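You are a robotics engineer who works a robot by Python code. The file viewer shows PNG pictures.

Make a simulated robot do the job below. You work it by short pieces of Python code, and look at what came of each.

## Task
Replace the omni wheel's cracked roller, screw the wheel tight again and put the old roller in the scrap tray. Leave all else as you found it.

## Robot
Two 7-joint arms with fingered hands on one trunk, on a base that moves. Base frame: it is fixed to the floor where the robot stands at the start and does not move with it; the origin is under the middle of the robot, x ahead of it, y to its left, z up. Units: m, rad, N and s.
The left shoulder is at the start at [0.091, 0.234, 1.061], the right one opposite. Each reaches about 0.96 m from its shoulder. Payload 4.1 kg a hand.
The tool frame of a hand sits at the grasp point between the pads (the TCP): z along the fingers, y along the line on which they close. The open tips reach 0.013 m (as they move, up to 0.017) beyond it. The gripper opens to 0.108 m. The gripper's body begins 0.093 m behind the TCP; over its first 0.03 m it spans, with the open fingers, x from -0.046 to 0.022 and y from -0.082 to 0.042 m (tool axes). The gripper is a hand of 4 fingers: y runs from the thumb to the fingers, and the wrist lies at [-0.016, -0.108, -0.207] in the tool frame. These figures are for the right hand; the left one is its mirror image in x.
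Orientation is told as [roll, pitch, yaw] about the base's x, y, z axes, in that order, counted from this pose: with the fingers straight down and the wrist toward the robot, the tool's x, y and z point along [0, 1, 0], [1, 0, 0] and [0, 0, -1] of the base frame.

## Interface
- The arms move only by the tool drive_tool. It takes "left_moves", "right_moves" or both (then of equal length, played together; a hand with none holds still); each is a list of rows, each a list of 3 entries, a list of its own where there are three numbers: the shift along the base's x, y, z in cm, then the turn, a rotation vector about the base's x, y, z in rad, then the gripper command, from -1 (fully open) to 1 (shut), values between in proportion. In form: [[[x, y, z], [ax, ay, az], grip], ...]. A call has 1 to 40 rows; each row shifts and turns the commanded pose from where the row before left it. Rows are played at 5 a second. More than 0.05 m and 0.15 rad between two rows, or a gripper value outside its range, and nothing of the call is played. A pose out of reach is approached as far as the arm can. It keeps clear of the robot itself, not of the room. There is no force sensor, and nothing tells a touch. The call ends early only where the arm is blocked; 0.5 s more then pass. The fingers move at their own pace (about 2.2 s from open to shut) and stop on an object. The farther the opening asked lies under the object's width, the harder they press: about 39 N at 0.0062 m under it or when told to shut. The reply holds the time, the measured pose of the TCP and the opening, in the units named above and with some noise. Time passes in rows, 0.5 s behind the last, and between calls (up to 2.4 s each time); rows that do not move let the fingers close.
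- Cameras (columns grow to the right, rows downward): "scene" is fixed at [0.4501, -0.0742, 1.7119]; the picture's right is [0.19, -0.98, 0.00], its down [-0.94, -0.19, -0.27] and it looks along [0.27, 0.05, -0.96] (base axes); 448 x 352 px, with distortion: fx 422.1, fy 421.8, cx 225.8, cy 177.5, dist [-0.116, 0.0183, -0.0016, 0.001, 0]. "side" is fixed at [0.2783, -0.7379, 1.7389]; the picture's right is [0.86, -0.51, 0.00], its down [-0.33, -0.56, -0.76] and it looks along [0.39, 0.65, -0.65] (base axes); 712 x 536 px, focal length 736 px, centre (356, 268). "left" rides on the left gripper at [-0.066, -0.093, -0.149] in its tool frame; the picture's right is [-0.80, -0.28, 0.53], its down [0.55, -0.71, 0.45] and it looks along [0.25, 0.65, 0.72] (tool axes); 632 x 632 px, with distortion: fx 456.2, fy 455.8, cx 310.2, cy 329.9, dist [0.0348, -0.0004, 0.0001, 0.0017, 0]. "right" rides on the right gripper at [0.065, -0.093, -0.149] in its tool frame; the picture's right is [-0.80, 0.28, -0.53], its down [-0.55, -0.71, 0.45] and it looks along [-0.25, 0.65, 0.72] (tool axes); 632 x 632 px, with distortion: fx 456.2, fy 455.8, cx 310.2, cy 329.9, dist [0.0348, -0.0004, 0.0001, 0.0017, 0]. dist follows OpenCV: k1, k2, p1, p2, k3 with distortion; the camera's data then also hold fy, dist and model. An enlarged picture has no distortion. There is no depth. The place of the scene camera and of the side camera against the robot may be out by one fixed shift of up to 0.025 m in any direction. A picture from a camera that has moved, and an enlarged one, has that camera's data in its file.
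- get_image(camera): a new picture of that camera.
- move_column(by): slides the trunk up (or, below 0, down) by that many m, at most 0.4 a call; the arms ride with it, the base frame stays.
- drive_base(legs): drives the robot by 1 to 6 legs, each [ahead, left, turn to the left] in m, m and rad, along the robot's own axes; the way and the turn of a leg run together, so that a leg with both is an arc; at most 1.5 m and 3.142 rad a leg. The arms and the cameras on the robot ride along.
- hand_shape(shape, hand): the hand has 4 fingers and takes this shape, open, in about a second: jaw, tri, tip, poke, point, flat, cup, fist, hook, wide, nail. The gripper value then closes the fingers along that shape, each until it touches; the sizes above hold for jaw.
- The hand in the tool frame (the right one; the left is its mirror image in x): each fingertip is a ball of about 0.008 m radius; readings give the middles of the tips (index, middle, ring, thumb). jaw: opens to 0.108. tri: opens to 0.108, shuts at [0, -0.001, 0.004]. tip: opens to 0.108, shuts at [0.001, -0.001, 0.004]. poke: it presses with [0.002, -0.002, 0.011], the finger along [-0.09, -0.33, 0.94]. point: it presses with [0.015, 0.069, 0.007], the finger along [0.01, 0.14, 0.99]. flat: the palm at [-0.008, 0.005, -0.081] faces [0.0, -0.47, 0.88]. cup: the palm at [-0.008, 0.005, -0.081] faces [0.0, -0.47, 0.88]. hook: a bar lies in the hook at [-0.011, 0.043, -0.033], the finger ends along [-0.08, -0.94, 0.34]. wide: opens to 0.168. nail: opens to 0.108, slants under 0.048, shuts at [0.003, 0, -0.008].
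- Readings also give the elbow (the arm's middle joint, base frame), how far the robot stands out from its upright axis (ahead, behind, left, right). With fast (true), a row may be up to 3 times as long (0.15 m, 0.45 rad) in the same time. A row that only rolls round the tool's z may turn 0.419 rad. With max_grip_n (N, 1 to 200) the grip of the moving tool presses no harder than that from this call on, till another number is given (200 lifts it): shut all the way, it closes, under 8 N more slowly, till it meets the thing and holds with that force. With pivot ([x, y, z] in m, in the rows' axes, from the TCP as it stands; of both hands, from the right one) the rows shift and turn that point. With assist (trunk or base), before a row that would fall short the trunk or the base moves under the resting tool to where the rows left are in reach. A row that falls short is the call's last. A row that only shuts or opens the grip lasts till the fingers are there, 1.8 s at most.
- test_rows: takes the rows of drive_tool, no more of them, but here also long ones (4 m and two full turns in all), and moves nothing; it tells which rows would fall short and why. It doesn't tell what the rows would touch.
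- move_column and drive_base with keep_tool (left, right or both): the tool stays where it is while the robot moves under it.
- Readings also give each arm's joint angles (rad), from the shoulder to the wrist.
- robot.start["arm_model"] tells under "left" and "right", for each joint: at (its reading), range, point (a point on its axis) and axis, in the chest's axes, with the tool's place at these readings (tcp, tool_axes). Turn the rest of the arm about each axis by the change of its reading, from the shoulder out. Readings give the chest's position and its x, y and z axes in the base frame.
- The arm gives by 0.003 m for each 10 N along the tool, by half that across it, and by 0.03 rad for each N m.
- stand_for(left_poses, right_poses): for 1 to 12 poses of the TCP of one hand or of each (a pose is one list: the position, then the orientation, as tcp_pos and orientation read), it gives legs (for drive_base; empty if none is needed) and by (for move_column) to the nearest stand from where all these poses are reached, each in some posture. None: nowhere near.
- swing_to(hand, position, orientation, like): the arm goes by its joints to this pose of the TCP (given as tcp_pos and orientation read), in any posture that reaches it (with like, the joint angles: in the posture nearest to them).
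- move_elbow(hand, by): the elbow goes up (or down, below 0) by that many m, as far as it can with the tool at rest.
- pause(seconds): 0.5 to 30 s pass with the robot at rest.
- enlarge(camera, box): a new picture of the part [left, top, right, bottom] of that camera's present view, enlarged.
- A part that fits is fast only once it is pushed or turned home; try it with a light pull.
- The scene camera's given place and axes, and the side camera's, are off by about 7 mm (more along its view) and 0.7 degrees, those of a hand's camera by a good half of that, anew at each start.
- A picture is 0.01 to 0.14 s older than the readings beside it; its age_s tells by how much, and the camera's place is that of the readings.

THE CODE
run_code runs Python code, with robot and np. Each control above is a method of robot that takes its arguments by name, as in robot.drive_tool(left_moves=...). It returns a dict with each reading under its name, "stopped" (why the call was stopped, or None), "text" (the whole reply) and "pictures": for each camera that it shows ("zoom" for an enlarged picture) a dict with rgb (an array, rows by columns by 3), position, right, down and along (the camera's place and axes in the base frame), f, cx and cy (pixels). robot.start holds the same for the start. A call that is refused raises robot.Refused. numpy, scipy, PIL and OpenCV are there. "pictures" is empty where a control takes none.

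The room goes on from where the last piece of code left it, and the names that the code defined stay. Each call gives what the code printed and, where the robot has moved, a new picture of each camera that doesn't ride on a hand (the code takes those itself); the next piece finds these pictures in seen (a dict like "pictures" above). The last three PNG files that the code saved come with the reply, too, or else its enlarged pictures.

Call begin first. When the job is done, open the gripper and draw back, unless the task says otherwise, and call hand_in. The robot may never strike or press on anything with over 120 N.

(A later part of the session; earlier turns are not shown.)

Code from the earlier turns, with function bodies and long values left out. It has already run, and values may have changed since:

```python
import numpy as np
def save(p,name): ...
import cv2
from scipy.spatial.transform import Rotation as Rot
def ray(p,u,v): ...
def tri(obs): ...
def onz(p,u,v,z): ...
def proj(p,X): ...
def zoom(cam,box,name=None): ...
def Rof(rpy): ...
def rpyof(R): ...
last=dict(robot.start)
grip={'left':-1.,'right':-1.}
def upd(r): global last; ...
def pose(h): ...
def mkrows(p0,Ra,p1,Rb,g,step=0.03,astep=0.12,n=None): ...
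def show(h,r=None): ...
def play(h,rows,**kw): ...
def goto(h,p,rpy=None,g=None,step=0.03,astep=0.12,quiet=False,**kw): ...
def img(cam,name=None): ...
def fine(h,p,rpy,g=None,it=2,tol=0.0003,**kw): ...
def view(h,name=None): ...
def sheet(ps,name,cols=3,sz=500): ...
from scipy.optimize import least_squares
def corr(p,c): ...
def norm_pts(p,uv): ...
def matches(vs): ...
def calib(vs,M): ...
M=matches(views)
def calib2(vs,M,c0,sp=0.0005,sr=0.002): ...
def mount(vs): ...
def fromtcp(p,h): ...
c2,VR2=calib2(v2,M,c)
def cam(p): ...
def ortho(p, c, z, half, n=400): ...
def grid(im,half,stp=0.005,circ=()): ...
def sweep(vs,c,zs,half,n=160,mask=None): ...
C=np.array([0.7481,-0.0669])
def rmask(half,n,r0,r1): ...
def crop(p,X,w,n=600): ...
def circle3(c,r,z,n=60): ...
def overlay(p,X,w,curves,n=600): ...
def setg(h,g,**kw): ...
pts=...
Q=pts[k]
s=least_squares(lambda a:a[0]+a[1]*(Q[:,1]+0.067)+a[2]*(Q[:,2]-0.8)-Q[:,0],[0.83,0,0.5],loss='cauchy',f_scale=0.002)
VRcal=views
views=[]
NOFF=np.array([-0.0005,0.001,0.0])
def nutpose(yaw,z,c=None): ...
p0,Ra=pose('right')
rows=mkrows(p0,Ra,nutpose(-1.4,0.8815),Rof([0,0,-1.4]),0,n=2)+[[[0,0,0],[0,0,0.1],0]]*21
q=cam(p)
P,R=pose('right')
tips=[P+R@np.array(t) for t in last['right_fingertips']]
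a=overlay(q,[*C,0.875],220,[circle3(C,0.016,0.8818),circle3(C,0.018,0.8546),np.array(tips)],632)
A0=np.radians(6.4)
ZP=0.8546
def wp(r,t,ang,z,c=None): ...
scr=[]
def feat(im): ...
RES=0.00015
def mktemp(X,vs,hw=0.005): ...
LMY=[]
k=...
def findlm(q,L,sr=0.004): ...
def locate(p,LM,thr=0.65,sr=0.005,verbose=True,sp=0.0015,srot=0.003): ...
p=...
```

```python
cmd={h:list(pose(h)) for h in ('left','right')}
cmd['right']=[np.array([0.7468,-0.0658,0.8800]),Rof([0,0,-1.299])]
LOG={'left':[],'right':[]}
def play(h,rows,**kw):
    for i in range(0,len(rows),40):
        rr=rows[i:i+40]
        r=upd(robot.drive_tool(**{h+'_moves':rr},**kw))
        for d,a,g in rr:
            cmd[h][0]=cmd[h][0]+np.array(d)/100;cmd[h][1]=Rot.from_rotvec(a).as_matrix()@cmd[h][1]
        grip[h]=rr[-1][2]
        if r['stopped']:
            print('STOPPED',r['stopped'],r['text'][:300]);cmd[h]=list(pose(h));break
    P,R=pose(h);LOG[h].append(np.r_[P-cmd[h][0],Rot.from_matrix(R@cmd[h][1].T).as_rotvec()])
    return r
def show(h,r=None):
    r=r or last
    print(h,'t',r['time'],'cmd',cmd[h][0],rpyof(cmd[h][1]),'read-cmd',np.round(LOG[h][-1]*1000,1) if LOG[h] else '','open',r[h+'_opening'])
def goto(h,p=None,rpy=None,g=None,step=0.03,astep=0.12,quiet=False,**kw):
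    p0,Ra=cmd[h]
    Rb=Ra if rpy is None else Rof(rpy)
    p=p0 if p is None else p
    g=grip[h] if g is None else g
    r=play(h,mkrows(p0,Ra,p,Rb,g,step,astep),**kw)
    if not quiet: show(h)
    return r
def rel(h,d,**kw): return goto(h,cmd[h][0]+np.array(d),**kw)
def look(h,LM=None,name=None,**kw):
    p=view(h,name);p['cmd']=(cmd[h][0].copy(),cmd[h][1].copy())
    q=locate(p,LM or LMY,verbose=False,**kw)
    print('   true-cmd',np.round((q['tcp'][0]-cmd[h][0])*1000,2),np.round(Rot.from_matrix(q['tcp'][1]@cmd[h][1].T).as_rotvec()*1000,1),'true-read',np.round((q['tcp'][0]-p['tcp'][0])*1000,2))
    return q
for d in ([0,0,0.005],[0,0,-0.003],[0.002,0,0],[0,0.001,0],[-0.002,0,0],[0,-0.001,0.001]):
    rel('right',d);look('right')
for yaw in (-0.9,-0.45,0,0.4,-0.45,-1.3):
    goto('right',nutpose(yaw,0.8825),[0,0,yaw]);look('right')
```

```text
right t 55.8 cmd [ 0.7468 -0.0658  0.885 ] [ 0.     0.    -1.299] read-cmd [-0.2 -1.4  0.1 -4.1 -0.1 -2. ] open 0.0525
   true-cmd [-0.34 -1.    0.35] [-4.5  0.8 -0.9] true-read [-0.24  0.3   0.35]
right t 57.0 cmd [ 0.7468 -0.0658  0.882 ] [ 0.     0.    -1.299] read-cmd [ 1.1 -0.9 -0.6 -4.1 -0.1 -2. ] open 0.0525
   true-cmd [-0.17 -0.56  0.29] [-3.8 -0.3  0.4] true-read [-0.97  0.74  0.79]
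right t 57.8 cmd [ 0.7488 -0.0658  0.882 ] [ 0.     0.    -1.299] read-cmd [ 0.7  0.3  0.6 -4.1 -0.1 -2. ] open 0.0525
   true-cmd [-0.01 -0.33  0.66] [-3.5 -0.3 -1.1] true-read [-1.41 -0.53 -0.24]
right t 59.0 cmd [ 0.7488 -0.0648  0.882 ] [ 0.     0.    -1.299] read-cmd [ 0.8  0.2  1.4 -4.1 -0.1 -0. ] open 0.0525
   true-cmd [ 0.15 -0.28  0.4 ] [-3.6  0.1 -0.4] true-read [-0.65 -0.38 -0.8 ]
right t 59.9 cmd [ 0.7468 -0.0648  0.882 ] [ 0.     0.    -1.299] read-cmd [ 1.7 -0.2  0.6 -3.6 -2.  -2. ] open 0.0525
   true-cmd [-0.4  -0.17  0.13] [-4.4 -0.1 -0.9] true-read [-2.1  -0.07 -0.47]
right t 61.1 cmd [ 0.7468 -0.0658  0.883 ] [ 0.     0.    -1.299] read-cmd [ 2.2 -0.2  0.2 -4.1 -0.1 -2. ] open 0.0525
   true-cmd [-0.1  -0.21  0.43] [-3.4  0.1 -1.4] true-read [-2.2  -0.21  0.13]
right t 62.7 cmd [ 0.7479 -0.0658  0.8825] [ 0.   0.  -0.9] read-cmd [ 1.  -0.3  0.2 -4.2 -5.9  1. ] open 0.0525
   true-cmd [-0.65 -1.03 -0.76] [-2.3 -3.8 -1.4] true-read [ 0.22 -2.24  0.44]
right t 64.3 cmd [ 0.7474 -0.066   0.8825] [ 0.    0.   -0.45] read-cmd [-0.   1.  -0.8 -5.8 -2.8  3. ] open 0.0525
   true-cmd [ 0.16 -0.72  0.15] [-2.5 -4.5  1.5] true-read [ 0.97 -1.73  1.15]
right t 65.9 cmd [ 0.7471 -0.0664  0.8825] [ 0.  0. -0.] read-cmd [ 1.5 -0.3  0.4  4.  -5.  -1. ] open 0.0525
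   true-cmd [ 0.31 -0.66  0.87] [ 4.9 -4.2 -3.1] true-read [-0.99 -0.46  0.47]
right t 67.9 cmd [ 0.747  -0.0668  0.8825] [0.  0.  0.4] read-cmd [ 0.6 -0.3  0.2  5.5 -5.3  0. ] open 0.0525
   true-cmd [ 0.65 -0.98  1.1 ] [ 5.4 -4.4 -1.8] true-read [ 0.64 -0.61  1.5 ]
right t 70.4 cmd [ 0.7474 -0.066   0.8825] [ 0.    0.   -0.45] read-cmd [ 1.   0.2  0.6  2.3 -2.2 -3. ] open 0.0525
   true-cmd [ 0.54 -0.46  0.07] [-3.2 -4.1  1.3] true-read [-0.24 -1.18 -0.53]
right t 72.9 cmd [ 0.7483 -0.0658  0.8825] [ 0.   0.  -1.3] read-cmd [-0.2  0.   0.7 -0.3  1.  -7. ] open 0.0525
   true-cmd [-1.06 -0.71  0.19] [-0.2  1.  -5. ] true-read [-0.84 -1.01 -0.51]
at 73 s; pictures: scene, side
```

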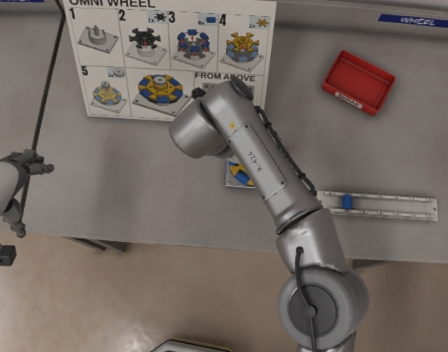

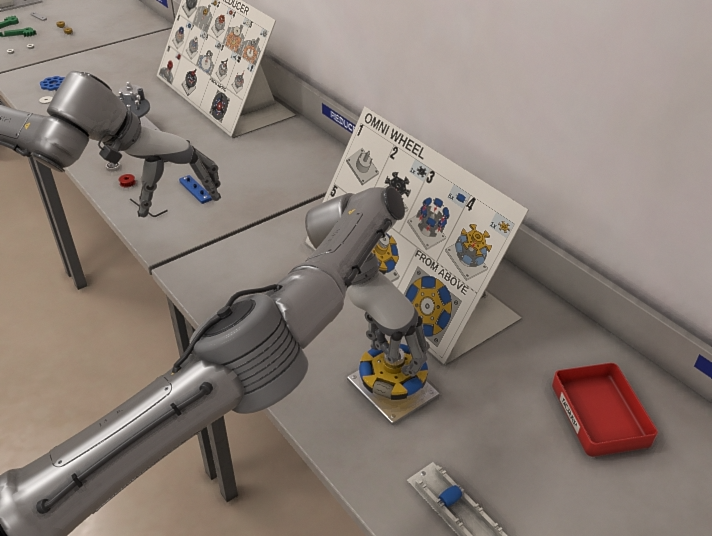

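```python
cmd['right'][0]=cmd['right'][0]+np.array([0.0002,-0.0005,0.0003])
goto('right',nutpose(-1.3,0.8815),[0,0,-1.3])
setg('right',1);show('right');print(last['right_fingertips'])
q=look('right')
def nutpic(q,z,n=632):
    P,R=q['tcp'];tips=[P+R@np.array(t) for t in last['right_fingertips']]
    return overlay(q,[*C,0.875],200,[circle3(C,0.016,z),np.array(tips)],n)
sheet([q,nutpic(q,0.8818)],'a.png',2,632)
zoom('side',[360,315,430,395],'b.png');
```

```text
right t 73.8 cmd [ 0.7483 -0.0658  0.8815] [ 0.   0.  -1.3] read-cmd [ 0.6  0.3  0.2  0.7  1.2 -4. ] open 0.0525
right t 75.7 cmd [ 0.7483 -0.0658  0.8815] [ 0.   0.  -1.3] read-cmd [ 0.4  0.  -0.8 -4.1 -0.1 -5. ] open 0.021
[[0.0052, 0.0188, 0.0035], [-0.0087, 0.0193, 0.0043], [-0.0271, -0.0075, -0.0637], [-0.0012, -0.0199, 0.003]]
   true-cmd [ 1.04 -0.49  0.15] [-2.  -3.6  1.8] true-read [-0.14 -0.49 -0.45]
at 76 s; pictures: scene, side, a.png, b.png
```

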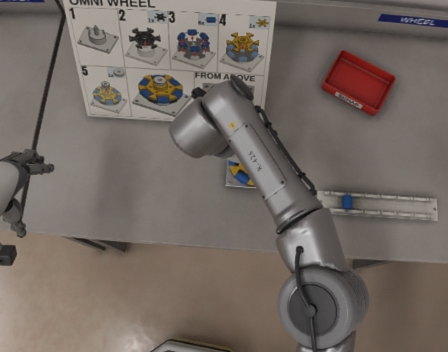

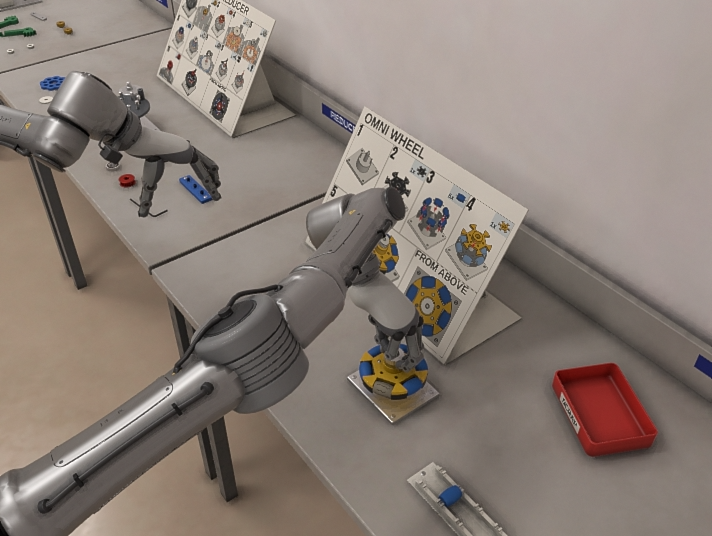

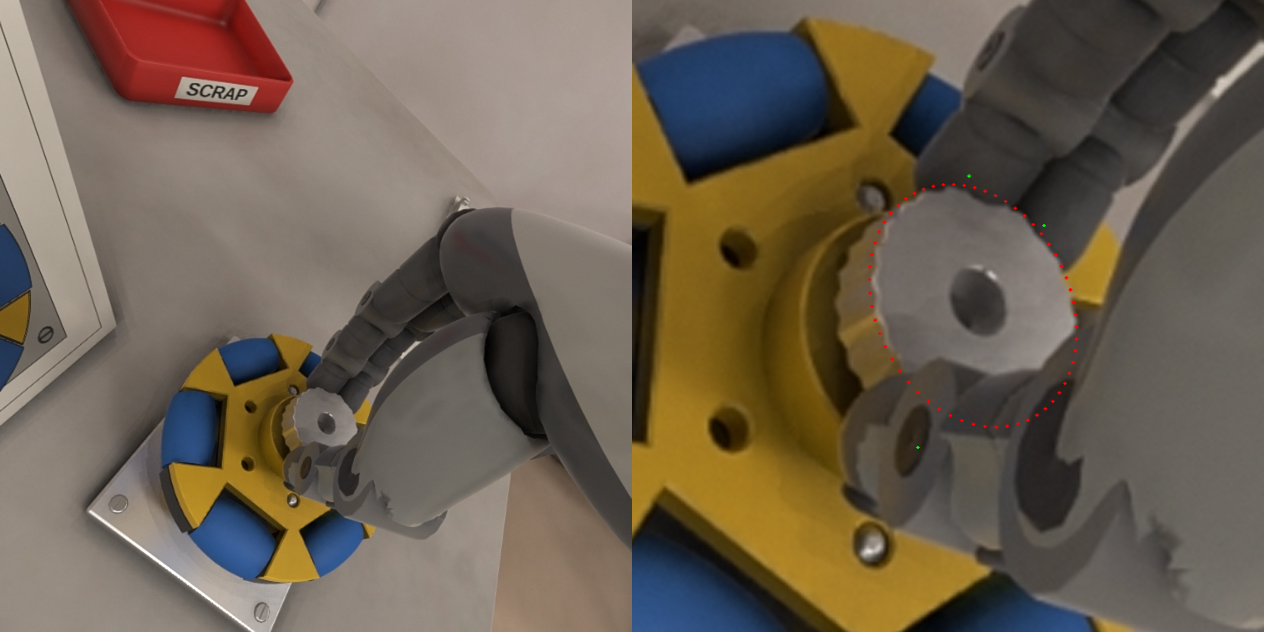

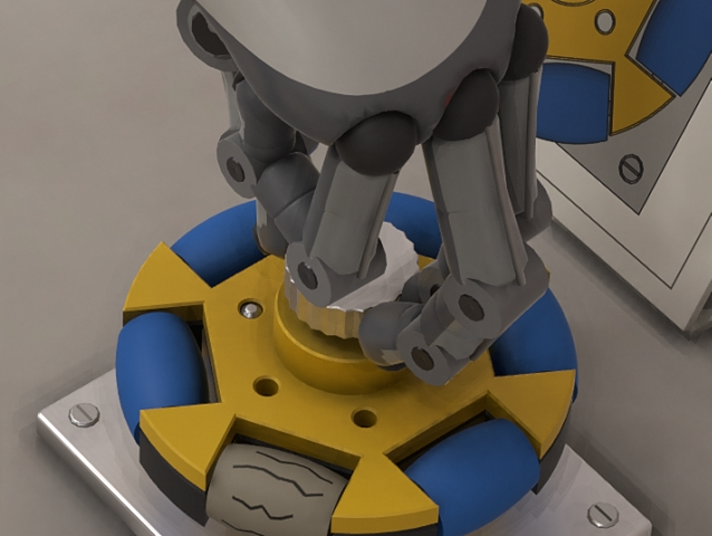

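```python
setg('right',0.1)
ims=[]
for f in (4,12,25):
    setg('right',1,max_grip_n=f);upd(robot.pause(seconds=1.5));print(f,last['right_opening'],last['right_fingertips'])
    q=look('right');ims.append(nutpic(q,0.8818));ims.append(zoom('side',[370,335,420,385]))
sheet(ims,'a.png',2,500)
```

```text
4 0.0263 [[0.0101, 0.0197, 0.0042], [-0.0086, 0.0204, 0.0054], [-0.0272, -0.0069, -0.0669], [-0.0016, -0.0217, 0.0024]]
   true-cmd [-0.42 -0.63  0.42] [-3.3  1.6 -4.1] true-read [-1.51  0.07  0.82]
12 0.0251 [[0.0096, 0.0184, 0.0043], [-0.0102, 0.0205, 0.0034], [-0.0268, -0.0043, -0.0703], [-0.0005, -0.0214, 0.0026]]
   true-cmd [-0.44 -0.38  0.23] [-2.9 -0.2 -3.9] true-read [-1.52  0.02  0.83]
25 0.0214 [[0.0088, 0.0174, 0.0049], [-0.0091, 0.0197, 0.0055], [-0.0268, -0.0043, -0.0703], [-0.0007, -0.0195, 0.0028]]
   true-cmd [-0.43 -0.79  0.1 ] [-3.8 -1.5 -5.9] true-read [-1.61 -0.09  0.5 ]
at 87 s; pictures: scene, side, a.png
```

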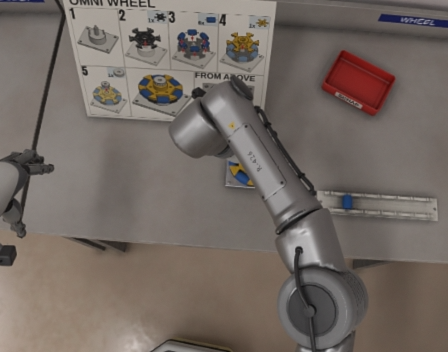

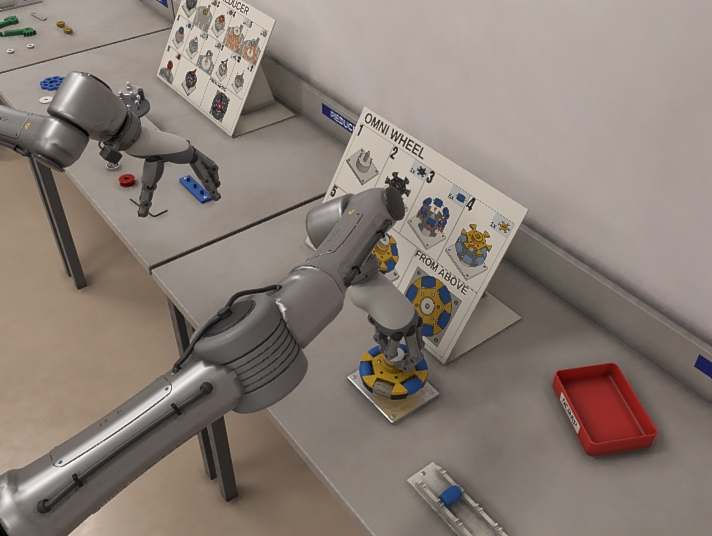

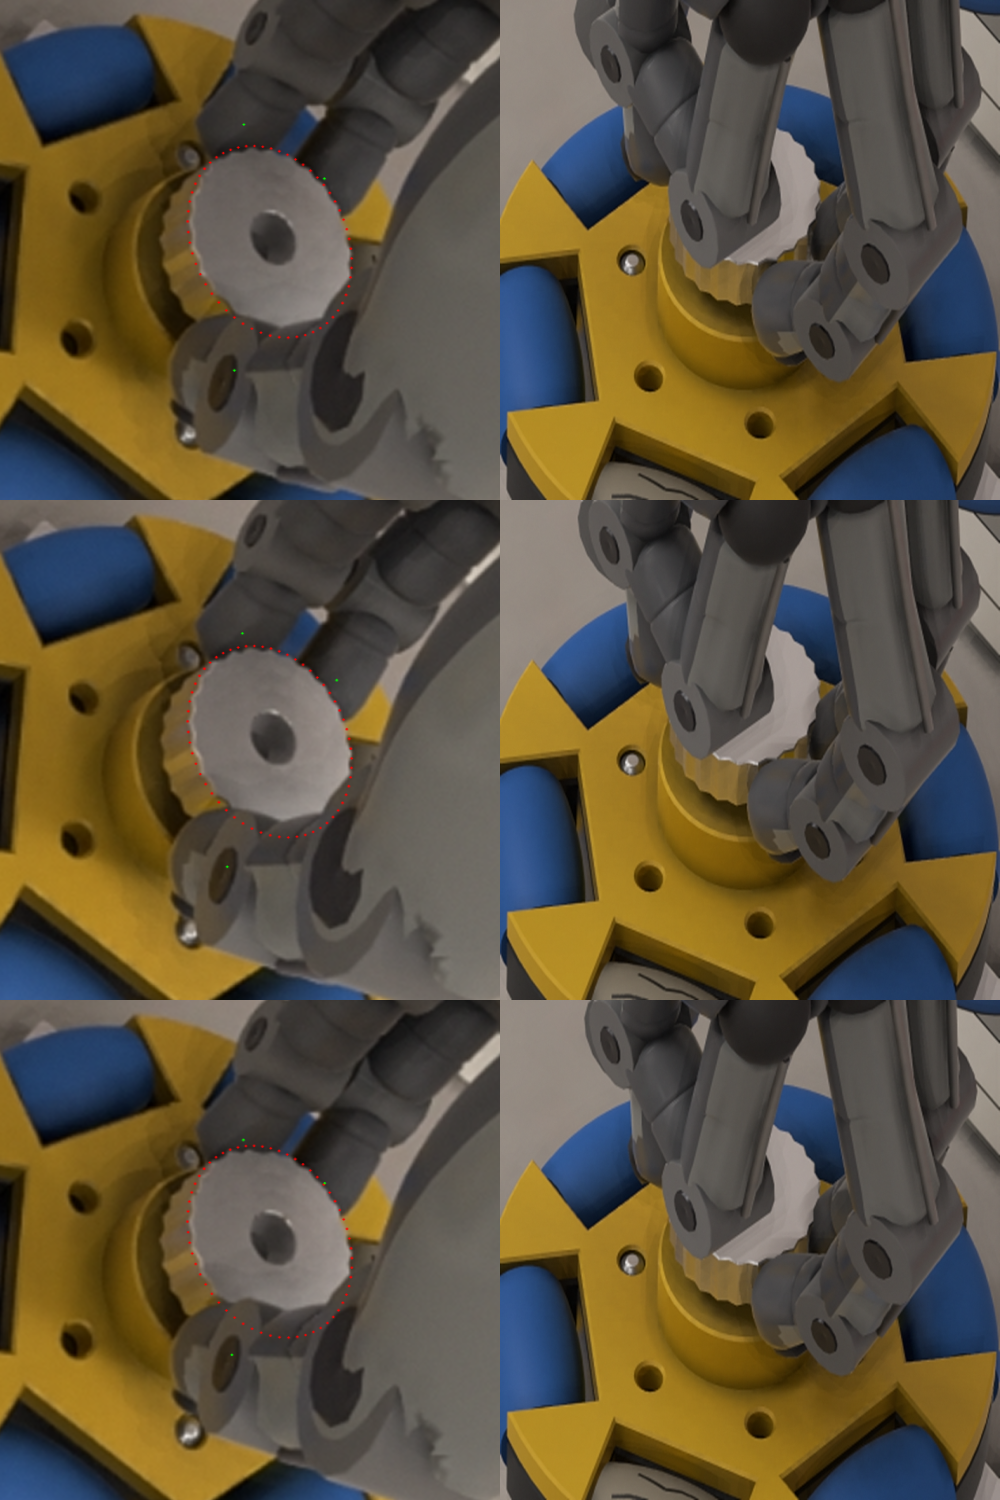

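```python
NOFF=np.array([-0.0005,0.0005,0.0])
setg('right',1,max_grip_n=200)
def turn(y1,z1,astep=0.08,g=None,c=None):
    h='right';g=grip[h] if g is None else g
    y0=rpyof(cmd[h][1])[2];z0=cmd[h][0][2];n=max(1,int(np.ceil(abs(y1-y0)/astep)))
    rows=[];p,R=cmd[h]
    for i in range(1,n+1):
        y=y0+(y1-y0)*i/n;pn=nutpose(y,z0+(z1-z0)*i/n,c);Rn=Rof([0,0,y])
        rows+=mkrows(p,R,pn,Rn,g,n=1);p,R=pn,Rn
    r=play(h,rows);show(h);return r
ims=[];orts=[]
q=look('right');ims.append(nutpic(q,0.8818,420));orts.append(ortho(q,C,0.8818,0.022,420))
for y in (-1.2,-1.1,-0.95,-0.8,-0.6):
    turn(y,0.8815,0.04);q=look('right');print(last['right_fingertips']);ims.append(nutpic(q,0.8818,420));orts.append(ortho(q,C,0.8818,0.022,420))
sheet(ims,'a.png',3,420);sheet(orts,'b.png',3,420)
```

```text
true-cmd [-0.93  0.53 -0.67] [-3.6 -0.4 -6.5] true-read [-0.11  0.73 -0.27]
right t 89.4 cmd [ 0.7484 -0.0663  0.8815] [ 0.   0.  -1.2] read-cmd [ 2.1  2.7 -0.3 -6.5 -2.5 -8. ] open 0.0184
   true-cmd [ 2.11  1.08 -0.76] [ -5.6  -4.3 -11. ] true-read [-2.6  -0.47 -0.76]
[[0.01, 0.0139, 0.0035], [-0.0067, 0.0214, 0.0058], [-0.0268, -0.0043, -0.0703], [-0.0003, -0.0183, 0.0027]]
right t 91.0 cmd [ 0.7483 -0.0662  0.8815] [ 0.   0.  -1.1] read-cmd [  4.3   4.2  -0.9   0.1 -13.4   0. ] open 0.0197
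   true-cmd [ 2.73  3.08 -0.76] [ -0.2 -14.2  -1.3] true-read [-1.05 -1.35 -0.46]
[[0.0087, 0.0153, 0.0043], [-0.018, 0.0187, 0.0036], [-0.0268, -0.0043, -0.0703], [-0.0001, -0.017, 0.0022]]
right t 92.8 cmd [ 0.7482 -0.0662  0.8815] [ 0.    0.   -0.95] read-cmd [  3.1   4.1  -0.4  -1.1 -10.6  -9. ] open 0.0198
   true-cmd [ 2.35  3.84 -0.2 ] [-1.2 -8.9 -7.8] true-read [-0.73 -0.16  0.2 ]
[[0.0087, 0.0153, 0.0043], [-0.018, 0.018, 0.0036], [-0.0268, -0.0043, -0.0703], [-0.0001, -0.017, 0.0022]]
right t 94.6 cmd [ 0.7481 -0.0662  0.8815] [ 0.   0.  -0.8] read-cmd [ 2.   5.9  0.1  3.5 -3.6 -5. ] open 0.0198
   true-cmd [ 1.82  4.15 -0.29] [ 2.9 -3.2 -4. ] true-read [-0.17 -1.75 -0.39]
[[0.0087, 0.0153, 0.0043], [-0.018, 0.018, 0.0036], [-0.0268, -0.0043, -0.0703], [-0.0001, -0.017, 0.0022]]
right t 96.8 cmd [ 0.748  -0.0662  0.8815] [ 0.   0.  -0.6] read-cmd [ 1.3  6.3 -0.6  3.  -4.5  1. ] open 0.0198
   true-cmd [ 0.87  4.42 -0.33] [ 2.3 -5.   1. ] true-read [-0.46 -1.88  0.27]
[[0.0087, 0.0153, 0.0043], [-0.018, 0.018, 0.0036], [-0.0268, -0.0043, -0.0703], [-0.0001, -0.017, 0.0022]]
at 97 s; pictures: scene, side, a.png, b.png
```

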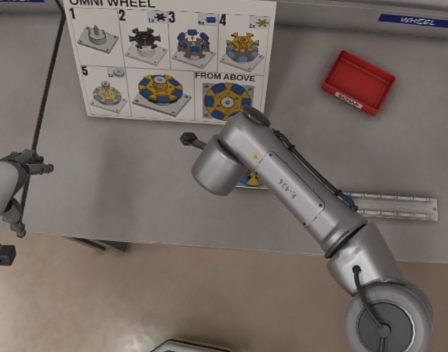

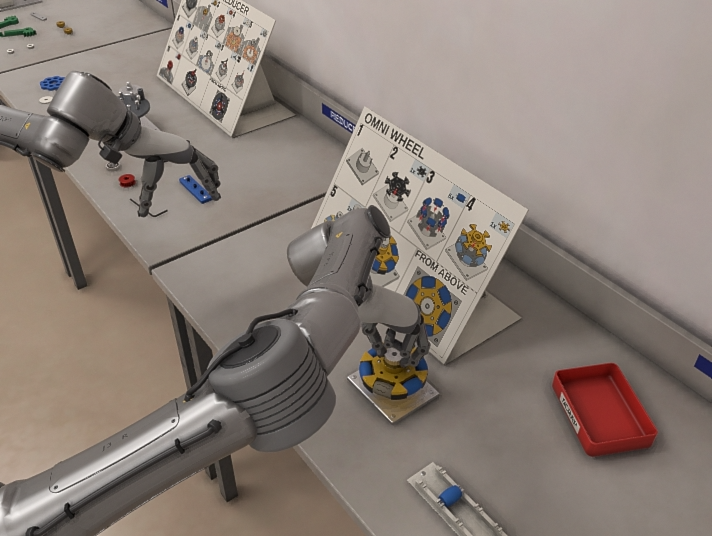

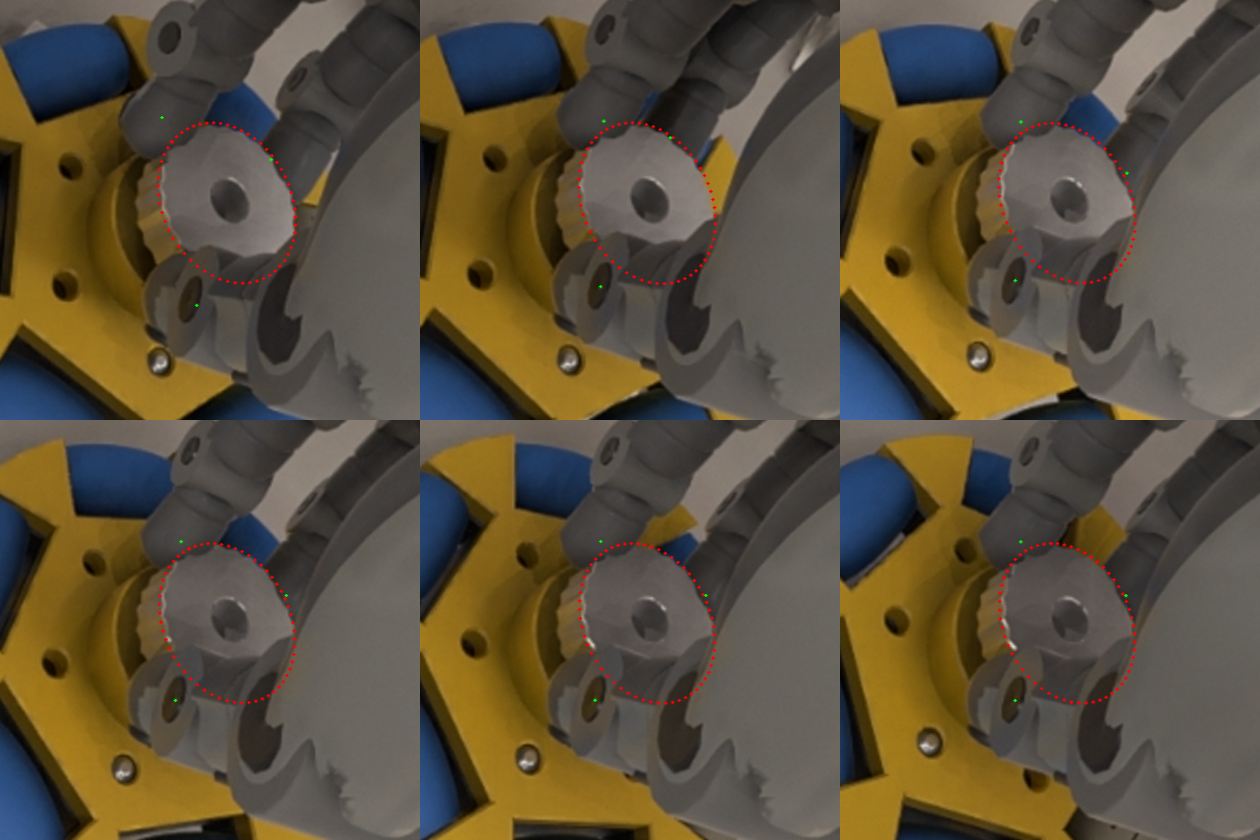

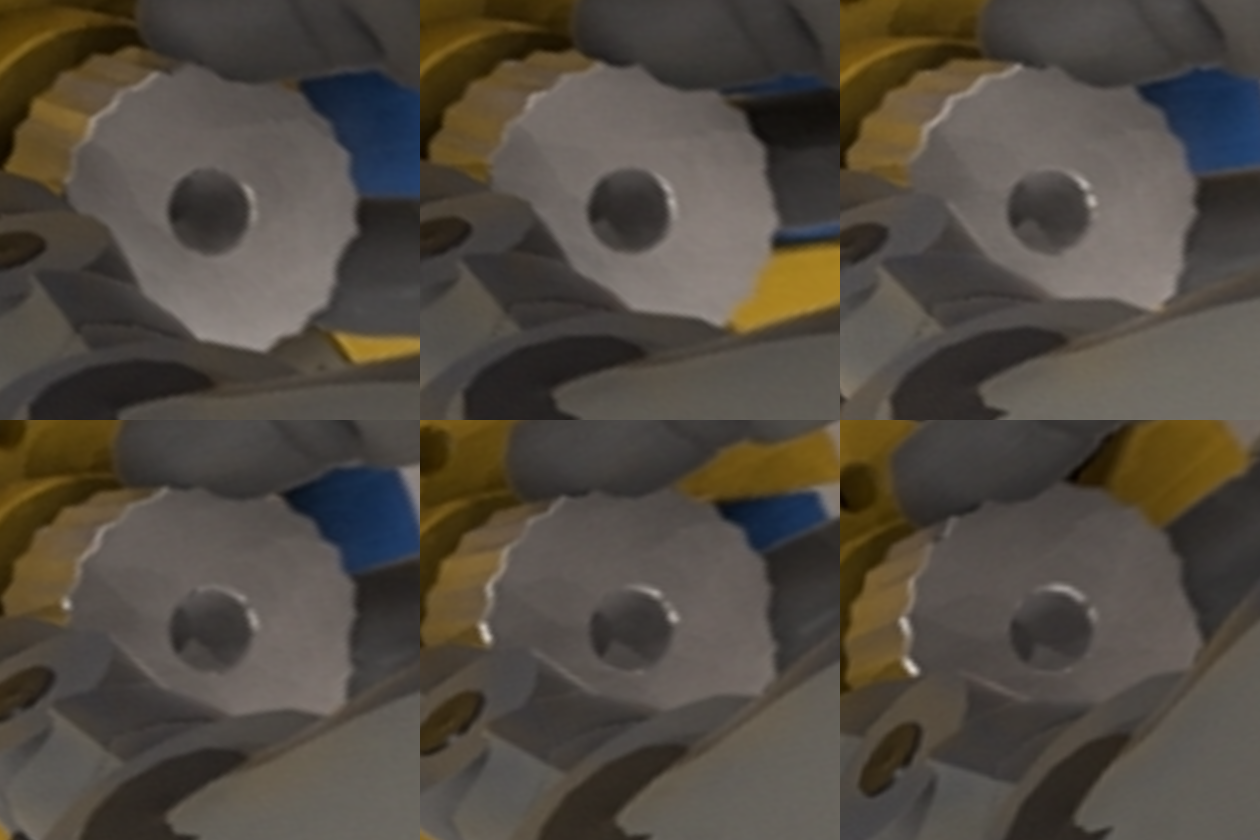

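```python
setg('right',0.0);show('right')
def samp(q,X):
    uv=proj(q,X.reshape(-1,3)).astype(np.float32).reshape(*X.shape[:-1],2)
    return cv2.remap(np.asarray(q['rgb']).astype(np.float32),uv[...,0],uv[...,1],cv2.INTER_CUBIC)
def rim(q,c,z,r0,r1,n=360,m=41):
    a=np.arange(n)*2*np.pi/n;r=np.linspace(r0,r1,m)
    X=np.stack([c[0]+r[None]*np.cos(a)[:,None],c[1]+r[None]*np.sin(a)[:,None],np.full((n,m),z)],-1)
    im=samp(q,X);g=np.linalg.norm(np.gradient(im,axis=1),axis=2)
    return a,r[g.argmax(1)],g.max(1)
for i in (2,3,4,0):
    a,r,g=rim(VR2[i],C,0.8818,0.0145,0.0168);r=r-np.median(r)
    F=np.fft.rfft(np.clip(r,-0.0005,0.0005));N=10+np.argmax(abs(F[10:40]));print(N,-np.angle(F[N])/N,np.median(rim(VR2[i],C,0.8818,0.0145,0.0168)[1]))
def nutz(q,z0,c=None,rng=0.004):
    # height from hole + rim edges, axis assumed at c
    c=C if c is None else c;best=[]
    a=np.arange(180)*2*np.pi/180
    for z in np.arange(z0-rng,z0+rng,0.0001):
        s=0
        for r,w in ((0.0045,1),(0.0156,1)):
            X=np.stack([np.stack([c[0]+(r+d)*np.cos(a),c[1]+(r+d)*np.sin(a),np.full(180,z)],-1) for d in (-0.0005,0.0005)])
            im=samp(q,X).mean(2);e=(im[1]-im[0])*(1 if r<0.01 else -1);s+=w*np.clip(e,-20,40).mean()
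        best.append((s,z))
    return max(best)[1]
def phase(q,z,N,c=None):
    a,r,g=rim(q,C if c is None else c,z,0.0145,0.0168);r=np.clip(r-0.0156,-0.0005,0.0005)*(g>np.percentile(g,35))
    F=(r*np.exp(-1j*N*a)).sum();return -np.angle(F)/N,abs(F)
print([round(nutz(p,0.882),4) for p in VR2])
q=look('right');z=nutz(q,0.882);print(z,phase(q,z,N))
sheet([nutpic(q,z),ortho(q,C,z,0.022,632)],'a.png',2,632)
```

```text
right t 98.9 cmd [ 0.748  -0.0662  0.8815] [ 0.   0.  -0.6] read-cmd [ 0.5  0.2  0.5  1.6 -1.1 -4. ] open 0.0555
24 0.11196832223724212 0.01565
24 0.11517625422712448 0.01565
24 0.12011534143240976 0.01565
24 0.11946291811322461 0.0155925
[np.float64(0.8814), np.float64(0.8815), np.float64(0.8816), np.float64(0.882), np.float64(0.8818), np.float64(0.8818), np.float64(0.8817), np.float64(0.8815), np.float64(0.8817)]
   true-cmd [ 0.28 -1.26 -0.39] [ 1.3 -2.6 -3.2] true-read [-0.25 -1.56 -0.89]
0.8816999999999996 (np.float64(-0.04337799622249585), np.float64(0.018859862498286355))
at 99 s; pictures: scene, side, a.png
```

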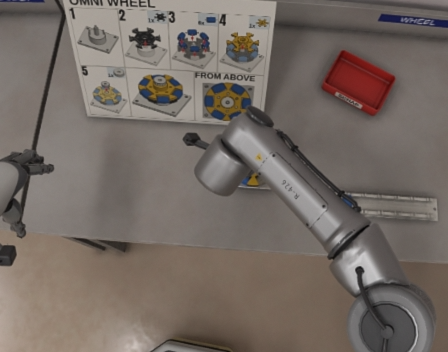

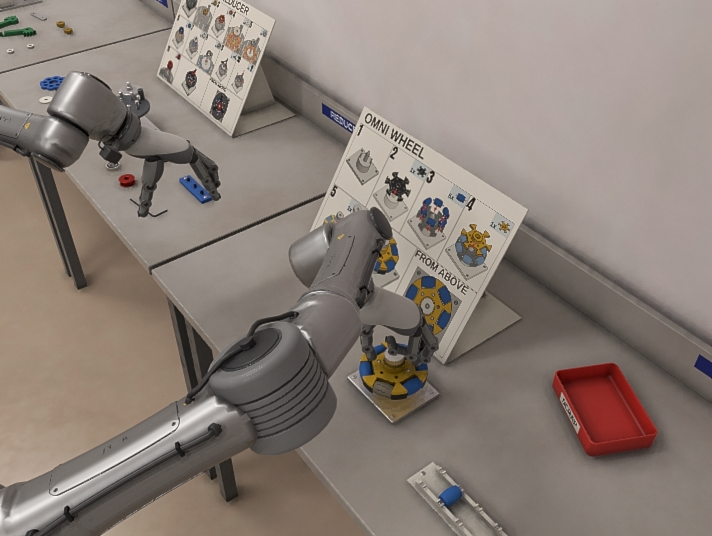

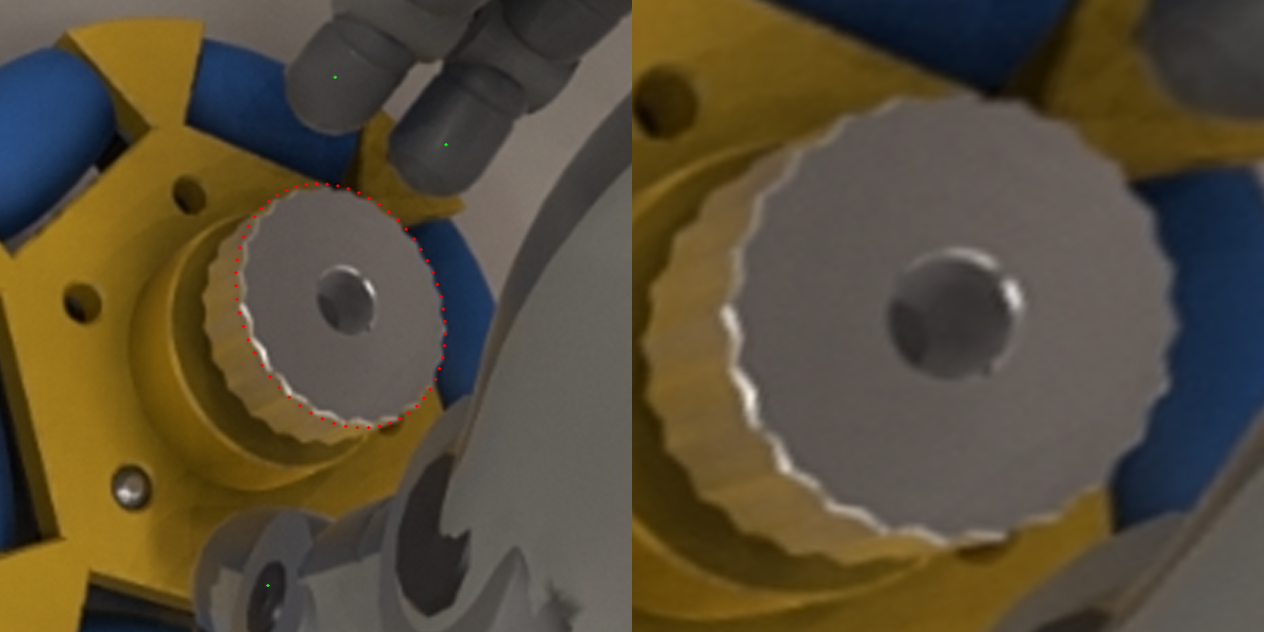

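```python
N=24;PH0=0.117;PER=2*np.pi/24
for p in views[-7:]:
    q=locate(p,LMY,verbose=False);print(round(rpyof(q['tcp'][1])[2],3),np.round((phase(q,0.8818,24)[0]-PH0)%PER,3))
ZN=0.8818
turn(-1.3,0.8815,0.15)
setg('right',1,max_grip_n=15);print(last['right_opening'],last['right_fingertips'])
def nstat(z0):
    q=look('right');z=nutz(q,z0,rng=0.002);ph=phase(q,z,24);y=rpyof(q['tcp'][1])[2]
    print('   yaw %.3f z %.4f phase %.3f (%.3f) phase-yaw %.3f'%(y,z,(ph[0]-PH0)%PER,ph[1],(ph[0]-y)%PER),last['right_opening']);return q,z
ims=[]
q,z=nstat(ZN);ims.append(nutpic(q,z,420))
for y in (-1.2,-1.0,-0.5,0,0.45):
    turn(y,0.8815+(y+1.3)*0.0002);q,z=nstat(ZN);ims.append(nutpic(q,z,420))
print(last['right_fingertips'])
sheet(ims,'a.png',3,420)
```

```text
-1.307 0.258
-1.211 0.075
-1.101 0.065
-0.958 0.168
-0.804 0.082
-0.599 0.046
-0.603 0.091
right t 100.9 cmd [ 0.7484 -0.0663  0.8815] [ 0.   0.  -1.3] read-cmd [ 0.1 -0.2 -0.1 -1.5  1.7 -6. ] open 0.0549
0.0235 [[0.0095, 0.0175, 0.0053], [-0.009, 0.0184, 0.0034], [-0.0276, -0.0079, -0.0637], [-0.0007, -0.021, 0.0034]]
   true-cmd [-0.41 -0.8   0.34] [-2.9  0.3 -2. ] true-read [-1.96 -0.69  0.34]
   yaw -1.302 z 0.8818 phase 0.107 (0.023) phase-yaw 0.217 0.0234
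right t 104.2 cmd [ 0.7484 -0.0663  0.8815] [ 0.   0.  -1.2] read-cmd [ 1.8 -0.1 -0.1 -6.2 -8.8 -5. ] open 0.0232
   true-cmd [-0.16 -1.45 -0.7 ] [-5.8 -7.  -7. ] true-read [-1.98 -1.31 -0.58]
   yaw -1.207 z 0.8816 phase 0.200 (0.021) phase-yaw 0.215 0.0233
right t 105.8 cmd [ 0.7483 -0.0662  0.8816] [ 0.  0. -1.] read-cmd [ 1.7 -0.3 -0.1 -6.7 -4.3  3. ] open 0.0232
   true-cmd [ 0.08 -1.35  0.36] [-6.4 -4.3 -0.5] true-read [-1.87 -0.76  0.32]
   yaw -1.001 z 0.8819 phase 0.155 (0.026) phase-yaw 0.226 0.0225
right t 108.2 cmd [ 0.7479 -0.0662  0.8817] [ 0.   0.  -0.5] read-cmd [ 1.7  0.  -0.1 -0.7 -5.3 -4. ] open 0.0229
   true-cmd [ 0.22 -0.9   0.33] [ 0.9 -7.4 -2.2] true-read [-1.38 -1.03  0.29]
   yaw -0.502 z 0.8819 phase 0.130 (0.009) phase-yaw 0.226 0.0222
right t 110.6 cmd [ 0.7476 -0.0664  0.8818] [0. 0. 0.] read-cmd [ 2.   0.3 -0.2 -2.  -3.  -1. ] open 0.0222
   true-cmd [ 0.99 -0.4   0.4 ] [-1.2 -2.9 -2.9] true-read [-1.11 -0.6   0.66]
   yaw -0.003 z 0.8821 phase 0.108 (0.016) phase-yaw 0.228 0.0224
right t 112.8 cmd [ 0.7474 -0.0667  0.8818] [0.   0.   0.45] read-cmd [ 2.3  0.6 -0.1  6.3  3.  -7. ] open 0.023
   true-cmd [1.48 0.25 0.51] [ 6.9  3.9 -7.2] true-read [-0.79 -0.32  0.66]
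   yaw 0.443 z 0.8822 phase 0.033 (0.019) phase-yaw 0.231 0.023
[[0.0086, 0.0168, 0.0054], [-0.009, 0.0184, 0.0034], [-0.027, -0.0044, -0.0713], [-0.0011, -0.0216, 0.0031]]
at 113 s; pictures: scene, side, a.png
```

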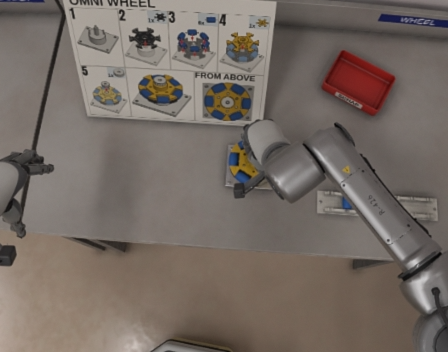

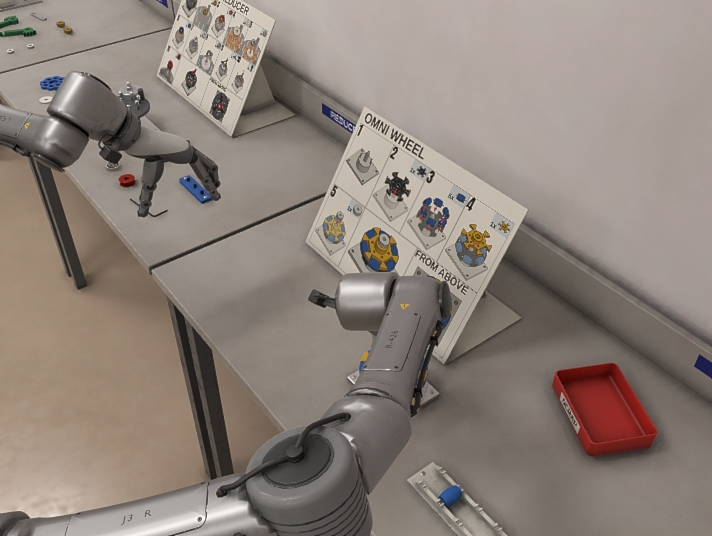

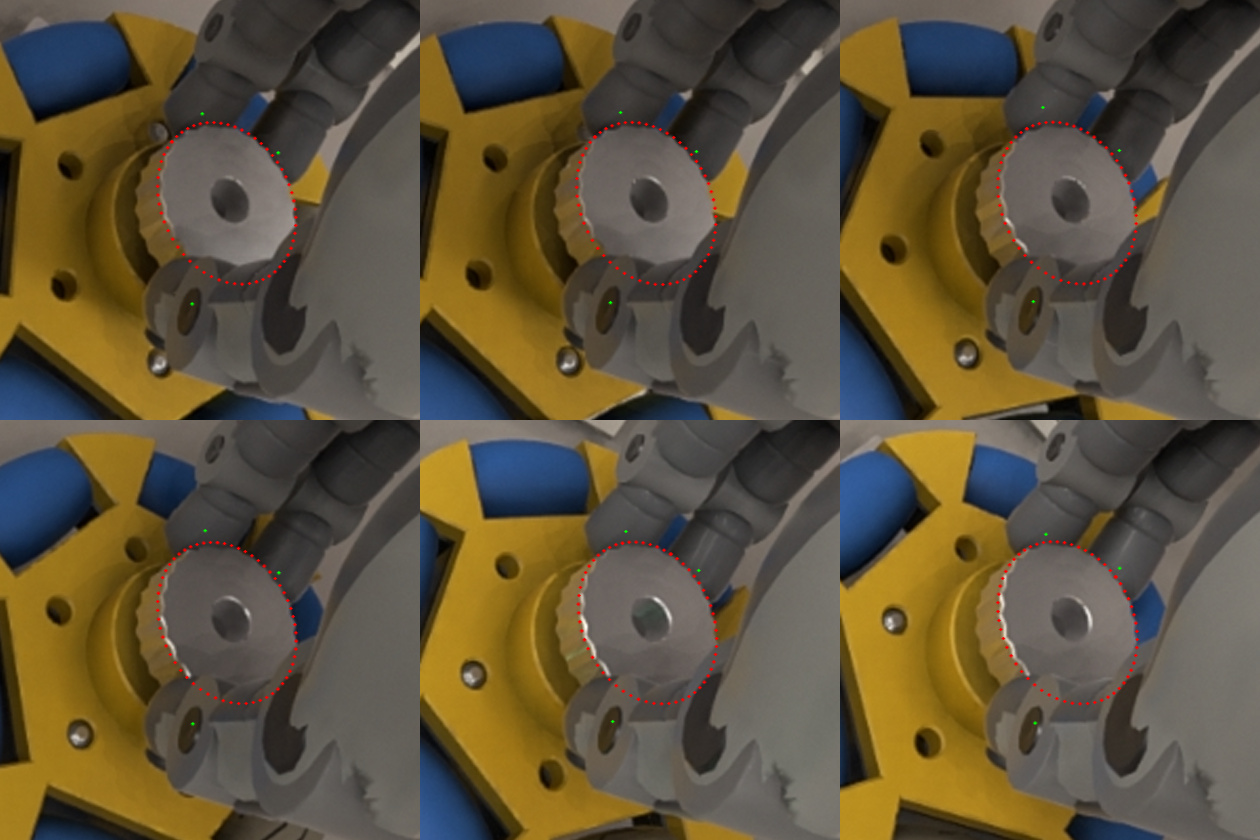

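```python
TOT=2.39;ZN=0.8822;HIST=[]
def stroke():
    global TOT,ZN
    setg('right',0.1)
    turn(-1.3,ZN-0.0003,0.14)
    setg('right',1,max_grip_n=15)
    turn(0.45,ZN+0.0001,0.09)
    TOT+=1.75
    q,z=nstat(ZN+0.0003);ZN=z
    rel('right',[0,0,0.002],quiet=True);q2,z2=nstat(ZN+0.001)
    HIST.append((TOT,z,z2));print('TOT',TOT,z,z2)
    free=z2-z>0.0009
    if not free: rel('right',[0,0,-0.002],quiet=True)
    return free,nutpic(q2,z2,420)
ims=[]
for i in range(3):
    free,im=stroke();ims.append(im)
    if free: break
sheet(ims,'a.png',3,420)
```

```text
right t 118.0 cmd [ 0.7484 -0.0663  0.8819] [ 0.   0.  -1.3] read-cmd [ 2.3  0.2 -0.2 -1.8 -4.7 -3. ] open 0.0493
right t 124.2 cmd [ 0.7474 -0.0667  0.8823] [0.   0.   0.45] read-cmd [ 0.9  0.2 -0.4  0.9  0.4 -6. ] open 0.0219
   true-cmd [0.26 0.61 0.07] [ 2.2  0.8 -5. ] true-read [-0.61  0.44  0.47]
   yaw 0.445 z 0.8825 phase 0.165 (0.010) phase-yaw 0.099 0.0219
   true-cmd [ 0.1   0.61 -1.82] [ 3.   1.9 -5.9] true-read [-0.57  0.45  0.58]
   yaw 0.444 z 0.8826 phase 0.166 (0.025) phase-yaw 0.101 0.0232
TOT 4.140000000000001 0.8824999999999997 0.8825999999999996
right t 131.2 cmd [ 0.7484 -0.0663  0.8822] [ 0.   0.  -1.3] read-cmd [ 1.9  0.3 -0.3 -0.6 -5.4 -6. ] open 0.0489
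right t 137.4 cmd [ 0.7474 -0.0667  0.8826] [0.   0.   0.45] read-cmd [ 1.1  1.  -1.4  6.3  3.  -4. ] open 0.0236
   true-cmd [ 0.7   0.95 -0.61] [ 8.4  2.5 -5.6] true-read [-0.37 -0.02  0.79]
   yaw 0.444 z 0.8829 phase 0.229 (0.018) phase-yaw 0.164 0.0239
   true-cmd [ 0.7   0.9  -2.39] [ 8.3  2.5 -5.7] true-read [-0.36  0.03  0.81]
   yaw 0.444 z 0.8828 phase 0.228 (0.017) phase-yaw 0.163 0.0241
TOT 5.890000000000001 0.8828999999999995 0.8827999999999994
right t 144.4 cmd [ 0.7484 -0.0663  0.8826] [ 0.   0.  -1.3] read-cmd [ 1.6  1.1 -2.6  0.1 -4.1 -5. ] open 0.0482
right t 150.8 cmd [ 0.7474 -0.0667  0.883 ] [0.   0.   0.45] read-cmd [ 0.8  1.3 -2.4  4.5 -0.1 -1. ] open 0.0229
   true-cmd [ 0.24  1.79 -0.99] [7.  1.1 0.2] true-read [-0.53  0.52  1.41]
   yaw 0.450 z 0.8832 phase 0.102 (0.018) phase-yaw 0.030 0.023
   true-cmd [ 0.01  1.71 -2.5 ] [6.5 1.4 0.4] true-read [-0.66  0.54  1.5 ]
   yaw 0.450 z 0.8832 phase 0.101 (0.023) phase-yaw 0.029 0.0229
TOT 7.640000000000001 0.8831999999999992 0.8831999999999991
at 153 s; pictures: scene, side, a.png
```

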